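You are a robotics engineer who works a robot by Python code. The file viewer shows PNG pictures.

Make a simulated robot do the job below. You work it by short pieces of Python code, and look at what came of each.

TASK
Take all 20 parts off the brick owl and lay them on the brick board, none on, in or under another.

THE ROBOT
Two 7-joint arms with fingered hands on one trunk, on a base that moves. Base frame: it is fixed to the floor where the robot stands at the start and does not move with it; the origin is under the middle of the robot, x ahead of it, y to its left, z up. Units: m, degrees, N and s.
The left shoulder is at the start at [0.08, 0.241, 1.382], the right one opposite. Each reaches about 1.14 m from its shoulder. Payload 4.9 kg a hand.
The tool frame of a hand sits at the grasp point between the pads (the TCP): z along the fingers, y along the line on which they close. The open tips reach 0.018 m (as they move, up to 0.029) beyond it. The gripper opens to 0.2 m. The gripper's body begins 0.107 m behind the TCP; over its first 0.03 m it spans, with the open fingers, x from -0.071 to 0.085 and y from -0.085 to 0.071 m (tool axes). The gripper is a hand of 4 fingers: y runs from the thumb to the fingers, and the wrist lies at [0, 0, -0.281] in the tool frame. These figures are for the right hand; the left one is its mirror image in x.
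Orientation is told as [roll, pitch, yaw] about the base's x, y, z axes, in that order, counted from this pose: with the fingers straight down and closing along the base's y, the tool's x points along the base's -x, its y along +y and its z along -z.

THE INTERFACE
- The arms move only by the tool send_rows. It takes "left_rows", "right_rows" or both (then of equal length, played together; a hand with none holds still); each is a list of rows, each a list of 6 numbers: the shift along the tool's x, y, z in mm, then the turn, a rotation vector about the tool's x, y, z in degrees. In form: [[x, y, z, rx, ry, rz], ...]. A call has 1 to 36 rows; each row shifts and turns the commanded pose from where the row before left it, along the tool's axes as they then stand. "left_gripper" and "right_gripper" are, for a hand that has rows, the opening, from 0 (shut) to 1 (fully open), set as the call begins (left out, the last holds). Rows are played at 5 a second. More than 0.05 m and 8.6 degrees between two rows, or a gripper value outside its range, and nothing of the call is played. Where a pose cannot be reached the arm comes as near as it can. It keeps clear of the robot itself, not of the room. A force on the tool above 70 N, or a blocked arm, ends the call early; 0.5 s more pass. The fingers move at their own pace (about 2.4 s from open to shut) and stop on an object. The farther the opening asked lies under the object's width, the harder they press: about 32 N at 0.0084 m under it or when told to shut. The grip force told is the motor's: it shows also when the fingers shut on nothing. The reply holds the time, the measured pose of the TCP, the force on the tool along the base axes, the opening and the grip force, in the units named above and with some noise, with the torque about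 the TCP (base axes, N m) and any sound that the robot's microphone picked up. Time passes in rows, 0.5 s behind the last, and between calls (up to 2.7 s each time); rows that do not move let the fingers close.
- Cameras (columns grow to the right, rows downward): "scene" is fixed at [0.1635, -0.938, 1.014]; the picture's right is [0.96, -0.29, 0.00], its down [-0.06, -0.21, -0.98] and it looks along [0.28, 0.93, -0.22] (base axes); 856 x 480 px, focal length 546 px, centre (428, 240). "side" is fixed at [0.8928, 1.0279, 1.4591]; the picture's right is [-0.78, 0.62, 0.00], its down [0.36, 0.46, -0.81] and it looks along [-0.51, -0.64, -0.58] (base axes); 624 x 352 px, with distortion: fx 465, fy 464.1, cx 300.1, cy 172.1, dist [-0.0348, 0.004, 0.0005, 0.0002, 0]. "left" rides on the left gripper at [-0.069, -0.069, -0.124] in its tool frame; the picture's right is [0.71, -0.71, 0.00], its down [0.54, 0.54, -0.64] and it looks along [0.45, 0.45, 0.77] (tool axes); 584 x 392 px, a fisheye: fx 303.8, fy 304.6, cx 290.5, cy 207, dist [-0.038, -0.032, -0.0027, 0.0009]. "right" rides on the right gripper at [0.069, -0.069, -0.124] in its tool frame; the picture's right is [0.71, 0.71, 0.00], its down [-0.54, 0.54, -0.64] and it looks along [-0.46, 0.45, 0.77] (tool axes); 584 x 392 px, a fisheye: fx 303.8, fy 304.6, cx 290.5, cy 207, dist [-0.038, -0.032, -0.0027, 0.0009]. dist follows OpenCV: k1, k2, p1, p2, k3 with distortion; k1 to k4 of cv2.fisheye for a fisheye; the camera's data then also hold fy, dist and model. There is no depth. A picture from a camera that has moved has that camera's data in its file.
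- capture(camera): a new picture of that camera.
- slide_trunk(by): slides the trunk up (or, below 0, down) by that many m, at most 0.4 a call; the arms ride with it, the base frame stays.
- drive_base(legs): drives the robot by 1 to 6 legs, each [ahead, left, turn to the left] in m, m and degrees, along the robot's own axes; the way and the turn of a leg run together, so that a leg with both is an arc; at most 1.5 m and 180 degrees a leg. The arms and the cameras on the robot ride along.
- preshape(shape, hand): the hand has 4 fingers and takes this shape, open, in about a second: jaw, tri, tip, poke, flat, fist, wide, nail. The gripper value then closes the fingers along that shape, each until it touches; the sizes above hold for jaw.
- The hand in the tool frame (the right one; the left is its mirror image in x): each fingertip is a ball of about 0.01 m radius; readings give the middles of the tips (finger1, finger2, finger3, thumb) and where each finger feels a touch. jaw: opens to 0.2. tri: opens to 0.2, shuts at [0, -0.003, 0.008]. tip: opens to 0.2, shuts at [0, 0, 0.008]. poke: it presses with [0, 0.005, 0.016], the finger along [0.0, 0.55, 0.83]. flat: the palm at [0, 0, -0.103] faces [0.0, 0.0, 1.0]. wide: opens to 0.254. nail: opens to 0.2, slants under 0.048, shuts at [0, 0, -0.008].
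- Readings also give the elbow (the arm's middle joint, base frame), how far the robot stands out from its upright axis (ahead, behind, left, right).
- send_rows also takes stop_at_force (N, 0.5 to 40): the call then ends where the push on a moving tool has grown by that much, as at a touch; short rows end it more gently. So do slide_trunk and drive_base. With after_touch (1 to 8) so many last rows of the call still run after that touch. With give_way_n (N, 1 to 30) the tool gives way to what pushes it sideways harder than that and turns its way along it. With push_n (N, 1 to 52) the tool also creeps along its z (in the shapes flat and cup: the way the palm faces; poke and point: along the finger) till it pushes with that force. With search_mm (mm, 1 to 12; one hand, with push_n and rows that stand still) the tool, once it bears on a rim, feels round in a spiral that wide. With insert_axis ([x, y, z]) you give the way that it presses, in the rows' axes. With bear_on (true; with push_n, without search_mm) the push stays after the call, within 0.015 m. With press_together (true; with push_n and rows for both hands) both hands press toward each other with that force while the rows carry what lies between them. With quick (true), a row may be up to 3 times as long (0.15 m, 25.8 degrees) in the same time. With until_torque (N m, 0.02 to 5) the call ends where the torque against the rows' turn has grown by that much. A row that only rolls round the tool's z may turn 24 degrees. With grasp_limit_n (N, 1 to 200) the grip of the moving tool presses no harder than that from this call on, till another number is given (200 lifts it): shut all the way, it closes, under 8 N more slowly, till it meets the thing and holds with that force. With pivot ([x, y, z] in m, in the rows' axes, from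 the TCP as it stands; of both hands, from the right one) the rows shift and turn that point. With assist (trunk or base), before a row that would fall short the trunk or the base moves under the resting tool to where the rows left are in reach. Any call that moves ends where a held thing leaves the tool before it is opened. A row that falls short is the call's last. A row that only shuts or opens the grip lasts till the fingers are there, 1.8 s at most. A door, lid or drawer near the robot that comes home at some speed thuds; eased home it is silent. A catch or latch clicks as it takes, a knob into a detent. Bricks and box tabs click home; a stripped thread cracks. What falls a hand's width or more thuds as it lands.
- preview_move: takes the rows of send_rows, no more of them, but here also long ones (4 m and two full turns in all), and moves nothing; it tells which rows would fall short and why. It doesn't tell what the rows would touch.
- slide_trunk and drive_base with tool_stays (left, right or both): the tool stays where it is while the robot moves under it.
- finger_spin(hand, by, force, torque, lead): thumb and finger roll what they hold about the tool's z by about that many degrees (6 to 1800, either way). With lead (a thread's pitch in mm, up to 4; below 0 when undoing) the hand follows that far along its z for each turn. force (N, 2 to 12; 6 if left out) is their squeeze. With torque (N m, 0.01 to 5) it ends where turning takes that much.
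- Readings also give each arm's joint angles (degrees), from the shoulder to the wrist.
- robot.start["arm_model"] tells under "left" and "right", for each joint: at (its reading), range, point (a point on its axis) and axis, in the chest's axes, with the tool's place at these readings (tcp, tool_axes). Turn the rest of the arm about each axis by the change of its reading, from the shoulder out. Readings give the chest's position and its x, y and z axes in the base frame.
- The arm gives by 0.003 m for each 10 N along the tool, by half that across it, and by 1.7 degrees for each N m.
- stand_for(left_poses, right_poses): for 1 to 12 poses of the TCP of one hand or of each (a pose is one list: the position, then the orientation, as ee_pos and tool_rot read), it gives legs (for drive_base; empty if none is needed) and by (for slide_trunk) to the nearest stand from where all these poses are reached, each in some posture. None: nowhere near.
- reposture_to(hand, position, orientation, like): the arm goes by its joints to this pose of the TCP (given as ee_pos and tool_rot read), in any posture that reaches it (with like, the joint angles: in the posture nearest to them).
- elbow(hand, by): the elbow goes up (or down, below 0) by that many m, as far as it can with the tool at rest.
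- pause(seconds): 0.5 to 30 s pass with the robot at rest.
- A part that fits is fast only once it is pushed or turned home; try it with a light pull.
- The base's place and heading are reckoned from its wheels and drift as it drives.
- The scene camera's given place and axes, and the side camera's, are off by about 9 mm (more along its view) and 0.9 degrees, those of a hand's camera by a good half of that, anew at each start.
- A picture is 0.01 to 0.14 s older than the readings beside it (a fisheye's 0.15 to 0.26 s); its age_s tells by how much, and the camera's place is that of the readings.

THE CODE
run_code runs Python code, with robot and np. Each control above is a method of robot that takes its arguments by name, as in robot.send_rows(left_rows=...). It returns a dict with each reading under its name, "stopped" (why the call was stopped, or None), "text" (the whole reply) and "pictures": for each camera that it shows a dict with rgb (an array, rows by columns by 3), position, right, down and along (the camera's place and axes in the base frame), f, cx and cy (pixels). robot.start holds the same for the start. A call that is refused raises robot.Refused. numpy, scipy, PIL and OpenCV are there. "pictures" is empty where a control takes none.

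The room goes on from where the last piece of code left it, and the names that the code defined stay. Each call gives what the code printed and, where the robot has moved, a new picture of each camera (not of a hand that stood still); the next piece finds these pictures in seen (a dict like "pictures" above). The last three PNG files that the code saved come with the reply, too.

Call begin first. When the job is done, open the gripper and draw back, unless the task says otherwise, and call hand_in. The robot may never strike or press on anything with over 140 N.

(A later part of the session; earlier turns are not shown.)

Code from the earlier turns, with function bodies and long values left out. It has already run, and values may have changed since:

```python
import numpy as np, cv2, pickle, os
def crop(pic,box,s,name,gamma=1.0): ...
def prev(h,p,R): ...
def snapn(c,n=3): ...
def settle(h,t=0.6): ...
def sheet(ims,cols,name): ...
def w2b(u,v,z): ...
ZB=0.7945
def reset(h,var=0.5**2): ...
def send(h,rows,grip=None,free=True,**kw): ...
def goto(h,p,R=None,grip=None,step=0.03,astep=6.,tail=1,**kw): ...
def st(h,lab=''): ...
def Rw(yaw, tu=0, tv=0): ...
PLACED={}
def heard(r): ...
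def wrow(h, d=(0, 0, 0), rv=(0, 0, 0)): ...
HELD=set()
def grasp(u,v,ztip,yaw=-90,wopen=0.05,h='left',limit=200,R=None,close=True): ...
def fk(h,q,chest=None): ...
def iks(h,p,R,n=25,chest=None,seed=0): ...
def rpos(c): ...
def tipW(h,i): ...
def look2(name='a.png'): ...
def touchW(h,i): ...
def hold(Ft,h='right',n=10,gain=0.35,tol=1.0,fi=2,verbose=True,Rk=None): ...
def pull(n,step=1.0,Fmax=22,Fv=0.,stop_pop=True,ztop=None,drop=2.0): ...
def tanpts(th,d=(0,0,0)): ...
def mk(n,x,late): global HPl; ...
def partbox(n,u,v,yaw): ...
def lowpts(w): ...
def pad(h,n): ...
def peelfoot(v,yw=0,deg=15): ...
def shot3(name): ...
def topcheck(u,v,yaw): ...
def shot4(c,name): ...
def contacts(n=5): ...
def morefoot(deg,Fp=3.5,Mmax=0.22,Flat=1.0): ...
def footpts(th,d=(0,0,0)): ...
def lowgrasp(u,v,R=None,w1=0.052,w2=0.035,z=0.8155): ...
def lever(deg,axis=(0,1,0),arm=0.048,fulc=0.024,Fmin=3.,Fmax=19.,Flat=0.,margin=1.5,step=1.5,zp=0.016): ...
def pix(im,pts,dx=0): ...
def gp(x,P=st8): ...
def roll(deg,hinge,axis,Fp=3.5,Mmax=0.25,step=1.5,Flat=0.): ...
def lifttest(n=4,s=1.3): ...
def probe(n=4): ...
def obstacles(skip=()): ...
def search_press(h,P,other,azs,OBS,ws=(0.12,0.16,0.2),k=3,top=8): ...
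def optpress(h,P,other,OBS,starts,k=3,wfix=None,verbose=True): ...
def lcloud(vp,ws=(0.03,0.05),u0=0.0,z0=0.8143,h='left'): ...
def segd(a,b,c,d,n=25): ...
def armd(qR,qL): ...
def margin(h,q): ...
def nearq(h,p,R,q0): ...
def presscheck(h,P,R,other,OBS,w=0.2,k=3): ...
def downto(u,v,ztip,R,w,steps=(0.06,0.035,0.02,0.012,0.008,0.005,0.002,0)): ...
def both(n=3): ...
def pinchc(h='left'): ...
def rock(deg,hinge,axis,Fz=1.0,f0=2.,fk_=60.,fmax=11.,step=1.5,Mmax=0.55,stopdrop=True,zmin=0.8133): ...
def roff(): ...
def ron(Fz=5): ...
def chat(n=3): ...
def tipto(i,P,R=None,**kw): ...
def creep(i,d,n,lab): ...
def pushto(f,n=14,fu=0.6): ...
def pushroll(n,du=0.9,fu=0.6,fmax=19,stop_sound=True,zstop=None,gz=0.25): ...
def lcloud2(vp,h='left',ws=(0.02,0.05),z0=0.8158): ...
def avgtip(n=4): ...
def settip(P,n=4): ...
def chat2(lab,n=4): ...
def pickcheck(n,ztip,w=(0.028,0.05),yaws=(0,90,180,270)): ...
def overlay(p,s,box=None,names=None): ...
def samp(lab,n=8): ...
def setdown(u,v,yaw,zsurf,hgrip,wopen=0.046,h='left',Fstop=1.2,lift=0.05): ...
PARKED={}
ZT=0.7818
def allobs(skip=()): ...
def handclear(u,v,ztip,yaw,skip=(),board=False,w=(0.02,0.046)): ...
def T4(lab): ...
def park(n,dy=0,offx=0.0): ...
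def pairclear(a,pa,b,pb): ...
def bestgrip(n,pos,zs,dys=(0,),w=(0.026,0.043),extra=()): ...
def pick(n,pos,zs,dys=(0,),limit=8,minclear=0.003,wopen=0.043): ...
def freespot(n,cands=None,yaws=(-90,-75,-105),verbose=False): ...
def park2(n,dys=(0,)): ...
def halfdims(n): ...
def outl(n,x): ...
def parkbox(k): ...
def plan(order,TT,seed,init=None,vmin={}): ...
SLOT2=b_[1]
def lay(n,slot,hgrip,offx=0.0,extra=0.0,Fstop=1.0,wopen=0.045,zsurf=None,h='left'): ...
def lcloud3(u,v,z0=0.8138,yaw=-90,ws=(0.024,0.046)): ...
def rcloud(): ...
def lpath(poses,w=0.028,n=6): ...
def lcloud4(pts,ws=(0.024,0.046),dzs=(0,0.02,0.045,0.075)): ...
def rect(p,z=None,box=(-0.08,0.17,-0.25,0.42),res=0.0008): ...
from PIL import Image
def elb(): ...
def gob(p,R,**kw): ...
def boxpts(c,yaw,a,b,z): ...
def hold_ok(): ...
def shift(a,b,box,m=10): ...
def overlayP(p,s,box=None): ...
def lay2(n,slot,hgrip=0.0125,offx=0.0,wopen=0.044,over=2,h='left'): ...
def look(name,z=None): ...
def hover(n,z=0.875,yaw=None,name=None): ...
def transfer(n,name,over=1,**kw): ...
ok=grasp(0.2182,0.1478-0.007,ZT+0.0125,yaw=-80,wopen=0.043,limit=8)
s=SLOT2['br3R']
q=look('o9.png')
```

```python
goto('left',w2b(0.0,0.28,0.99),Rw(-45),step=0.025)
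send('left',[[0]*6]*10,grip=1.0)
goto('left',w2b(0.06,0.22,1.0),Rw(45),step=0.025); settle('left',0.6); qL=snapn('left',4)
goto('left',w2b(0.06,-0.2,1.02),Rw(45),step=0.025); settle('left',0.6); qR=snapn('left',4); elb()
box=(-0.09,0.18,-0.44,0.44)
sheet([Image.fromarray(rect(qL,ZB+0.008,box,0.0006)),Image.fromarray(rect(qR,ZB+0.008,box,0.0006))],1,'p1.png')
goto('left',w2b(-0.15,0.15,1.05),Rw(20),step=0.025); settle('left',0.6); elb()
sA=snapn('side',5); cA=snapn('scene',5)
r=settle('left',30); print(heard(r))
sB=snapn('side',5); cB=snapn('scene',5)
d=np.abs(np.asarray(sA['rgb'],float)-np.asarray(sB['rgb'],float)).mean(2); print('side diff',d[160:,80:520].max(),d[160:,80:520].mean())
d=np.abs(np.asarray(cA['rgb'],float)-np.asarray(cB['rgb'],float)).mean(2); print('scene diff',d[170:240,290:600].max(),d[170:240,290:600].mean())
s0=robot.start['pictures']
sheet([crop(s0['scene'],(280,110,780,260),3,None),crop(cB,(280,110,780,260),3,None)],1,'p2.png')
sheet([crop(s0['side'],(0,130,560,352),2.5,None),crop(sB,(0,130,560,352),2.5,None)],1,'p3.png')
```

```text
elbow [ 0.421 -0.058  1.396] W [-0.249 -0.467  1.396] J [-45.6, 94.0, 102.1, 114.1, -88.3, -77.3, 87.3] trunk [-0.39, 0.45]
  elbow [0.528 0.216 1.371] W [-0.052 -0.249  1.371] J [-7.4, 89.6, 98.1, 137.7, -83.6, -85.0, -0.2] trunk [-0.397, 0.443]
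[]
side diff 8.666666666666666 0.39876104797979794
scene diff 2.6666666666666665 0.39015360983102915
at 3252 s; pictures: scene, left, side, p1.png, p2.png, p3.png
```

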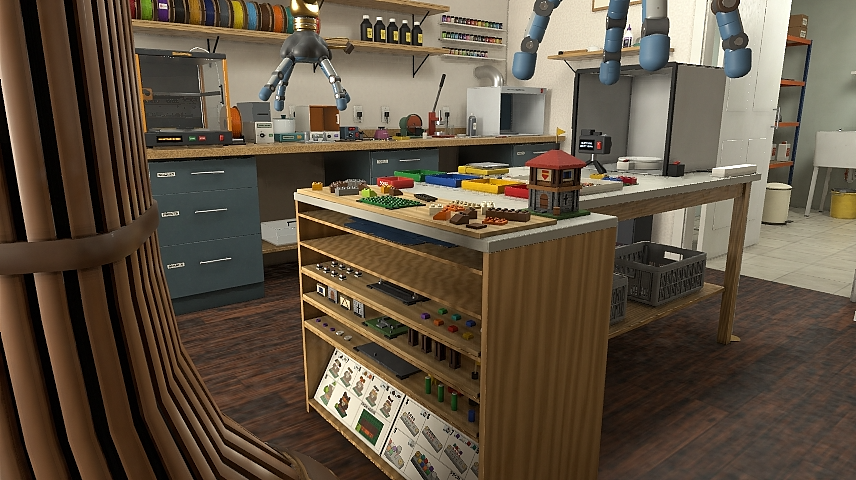

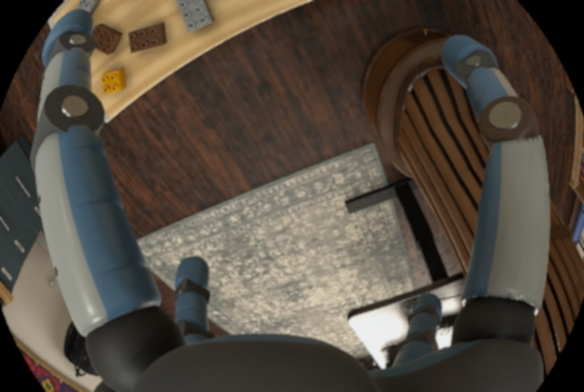

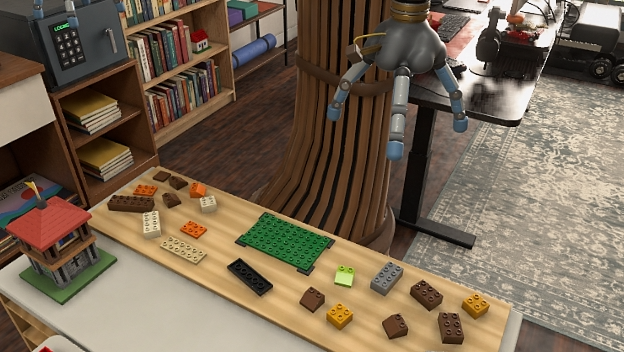

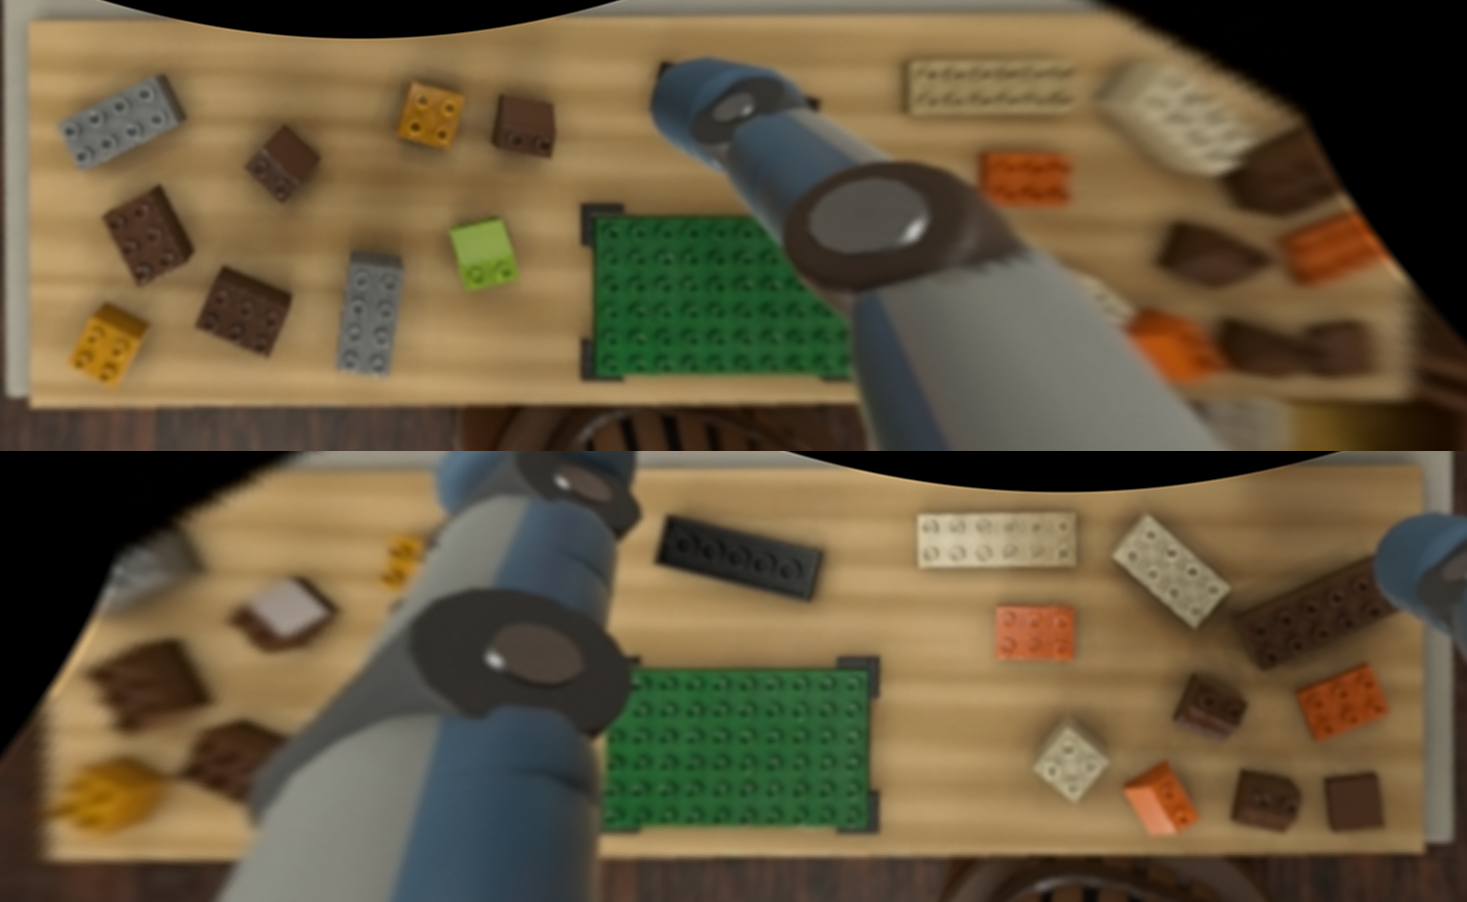

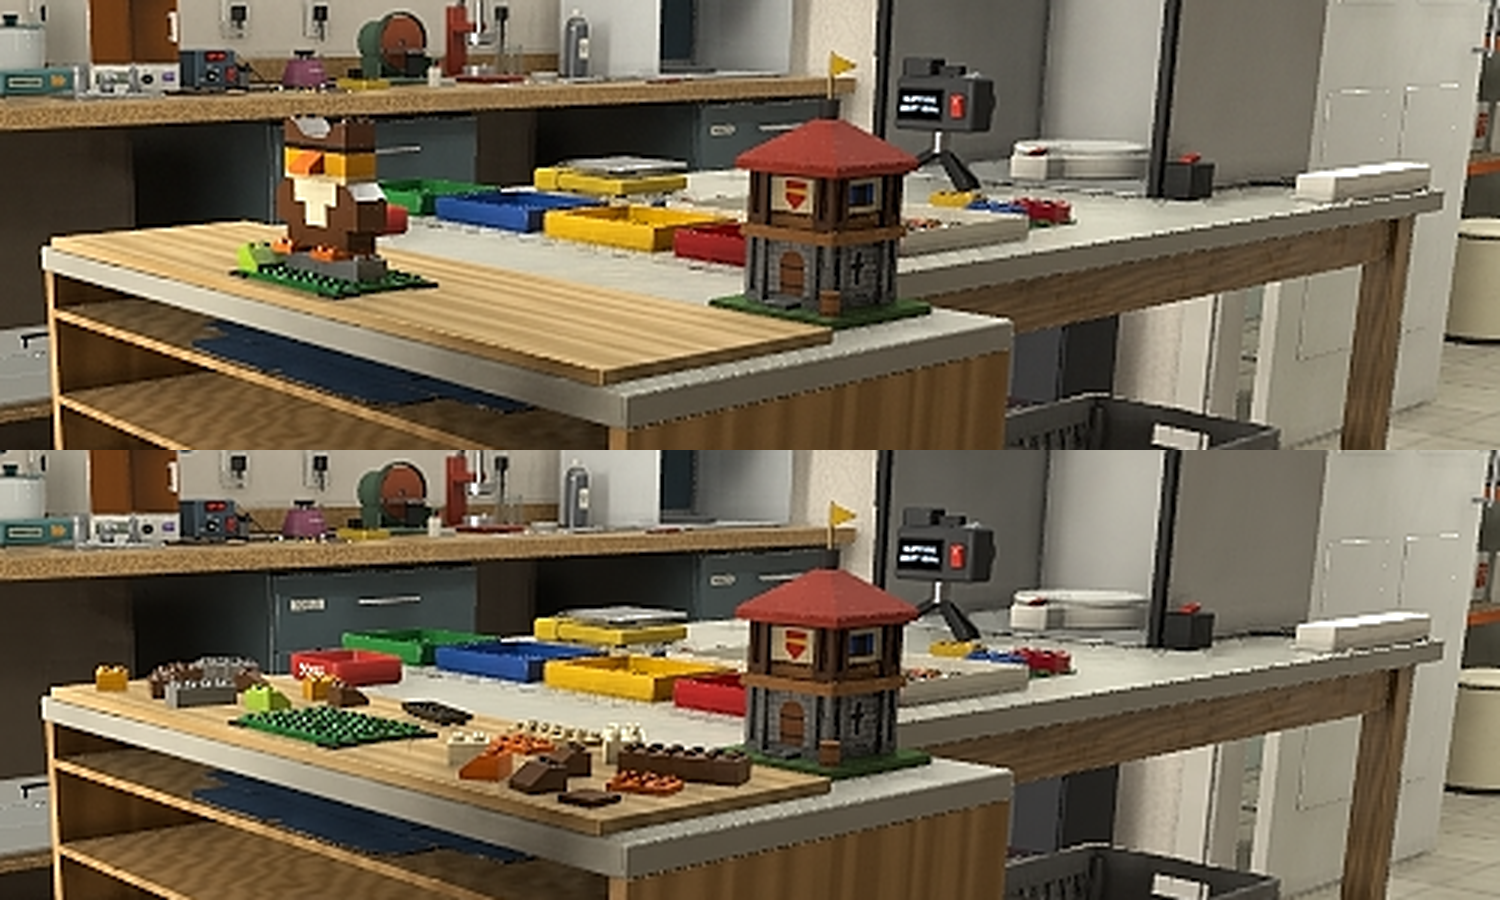

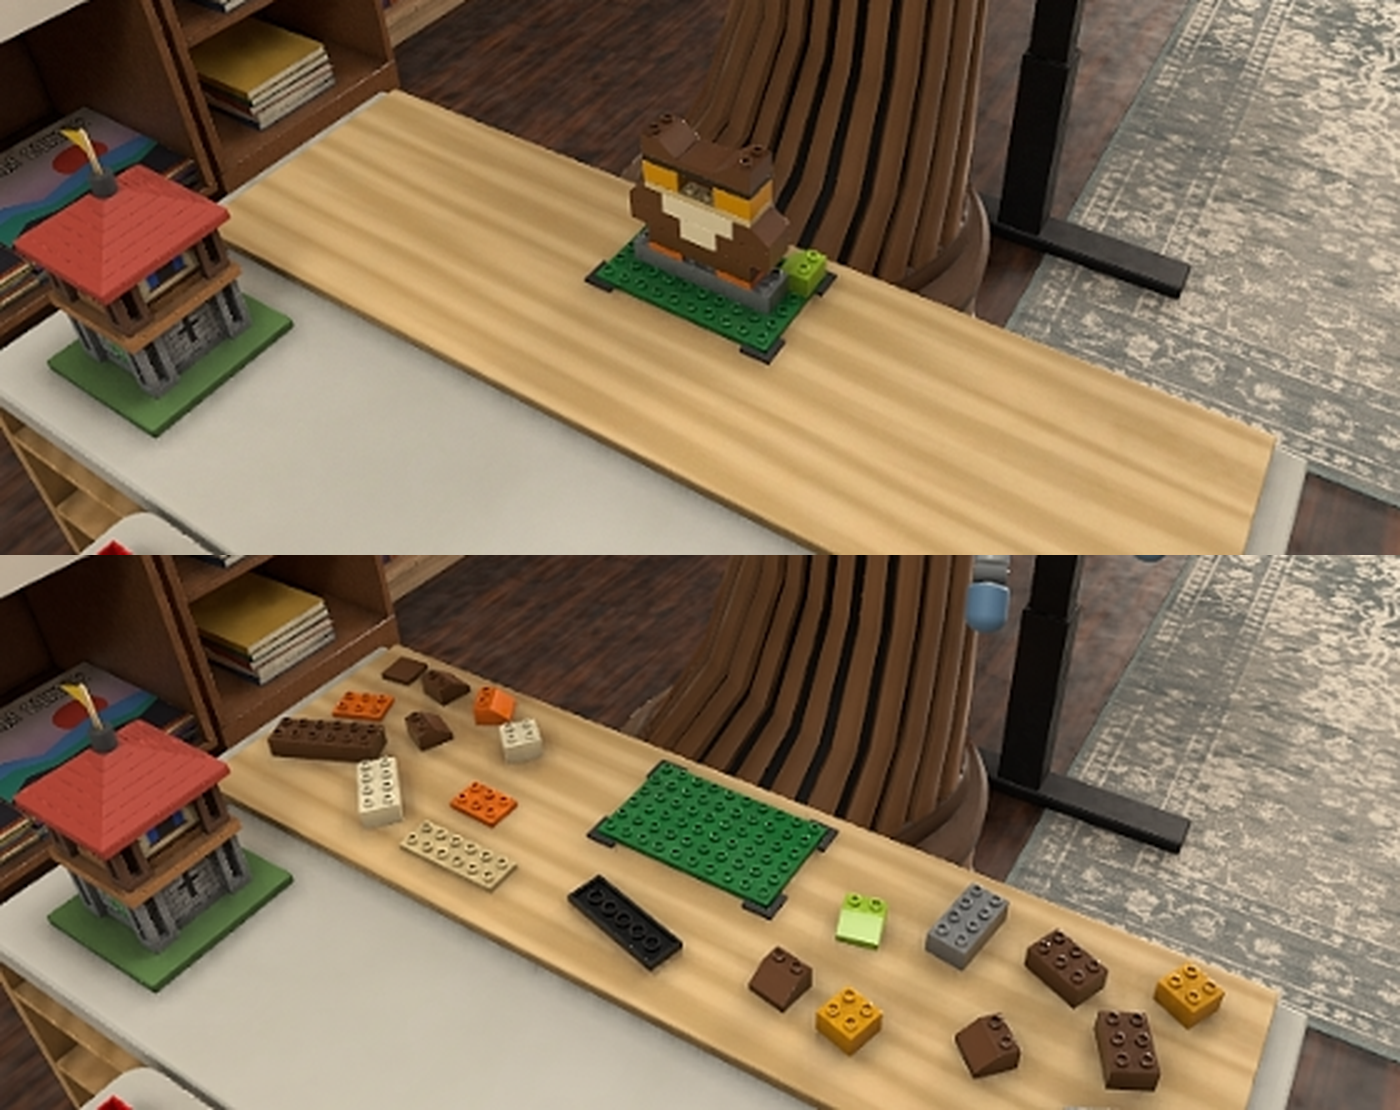

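Request:
hand_in()

```text
Handed in.
```

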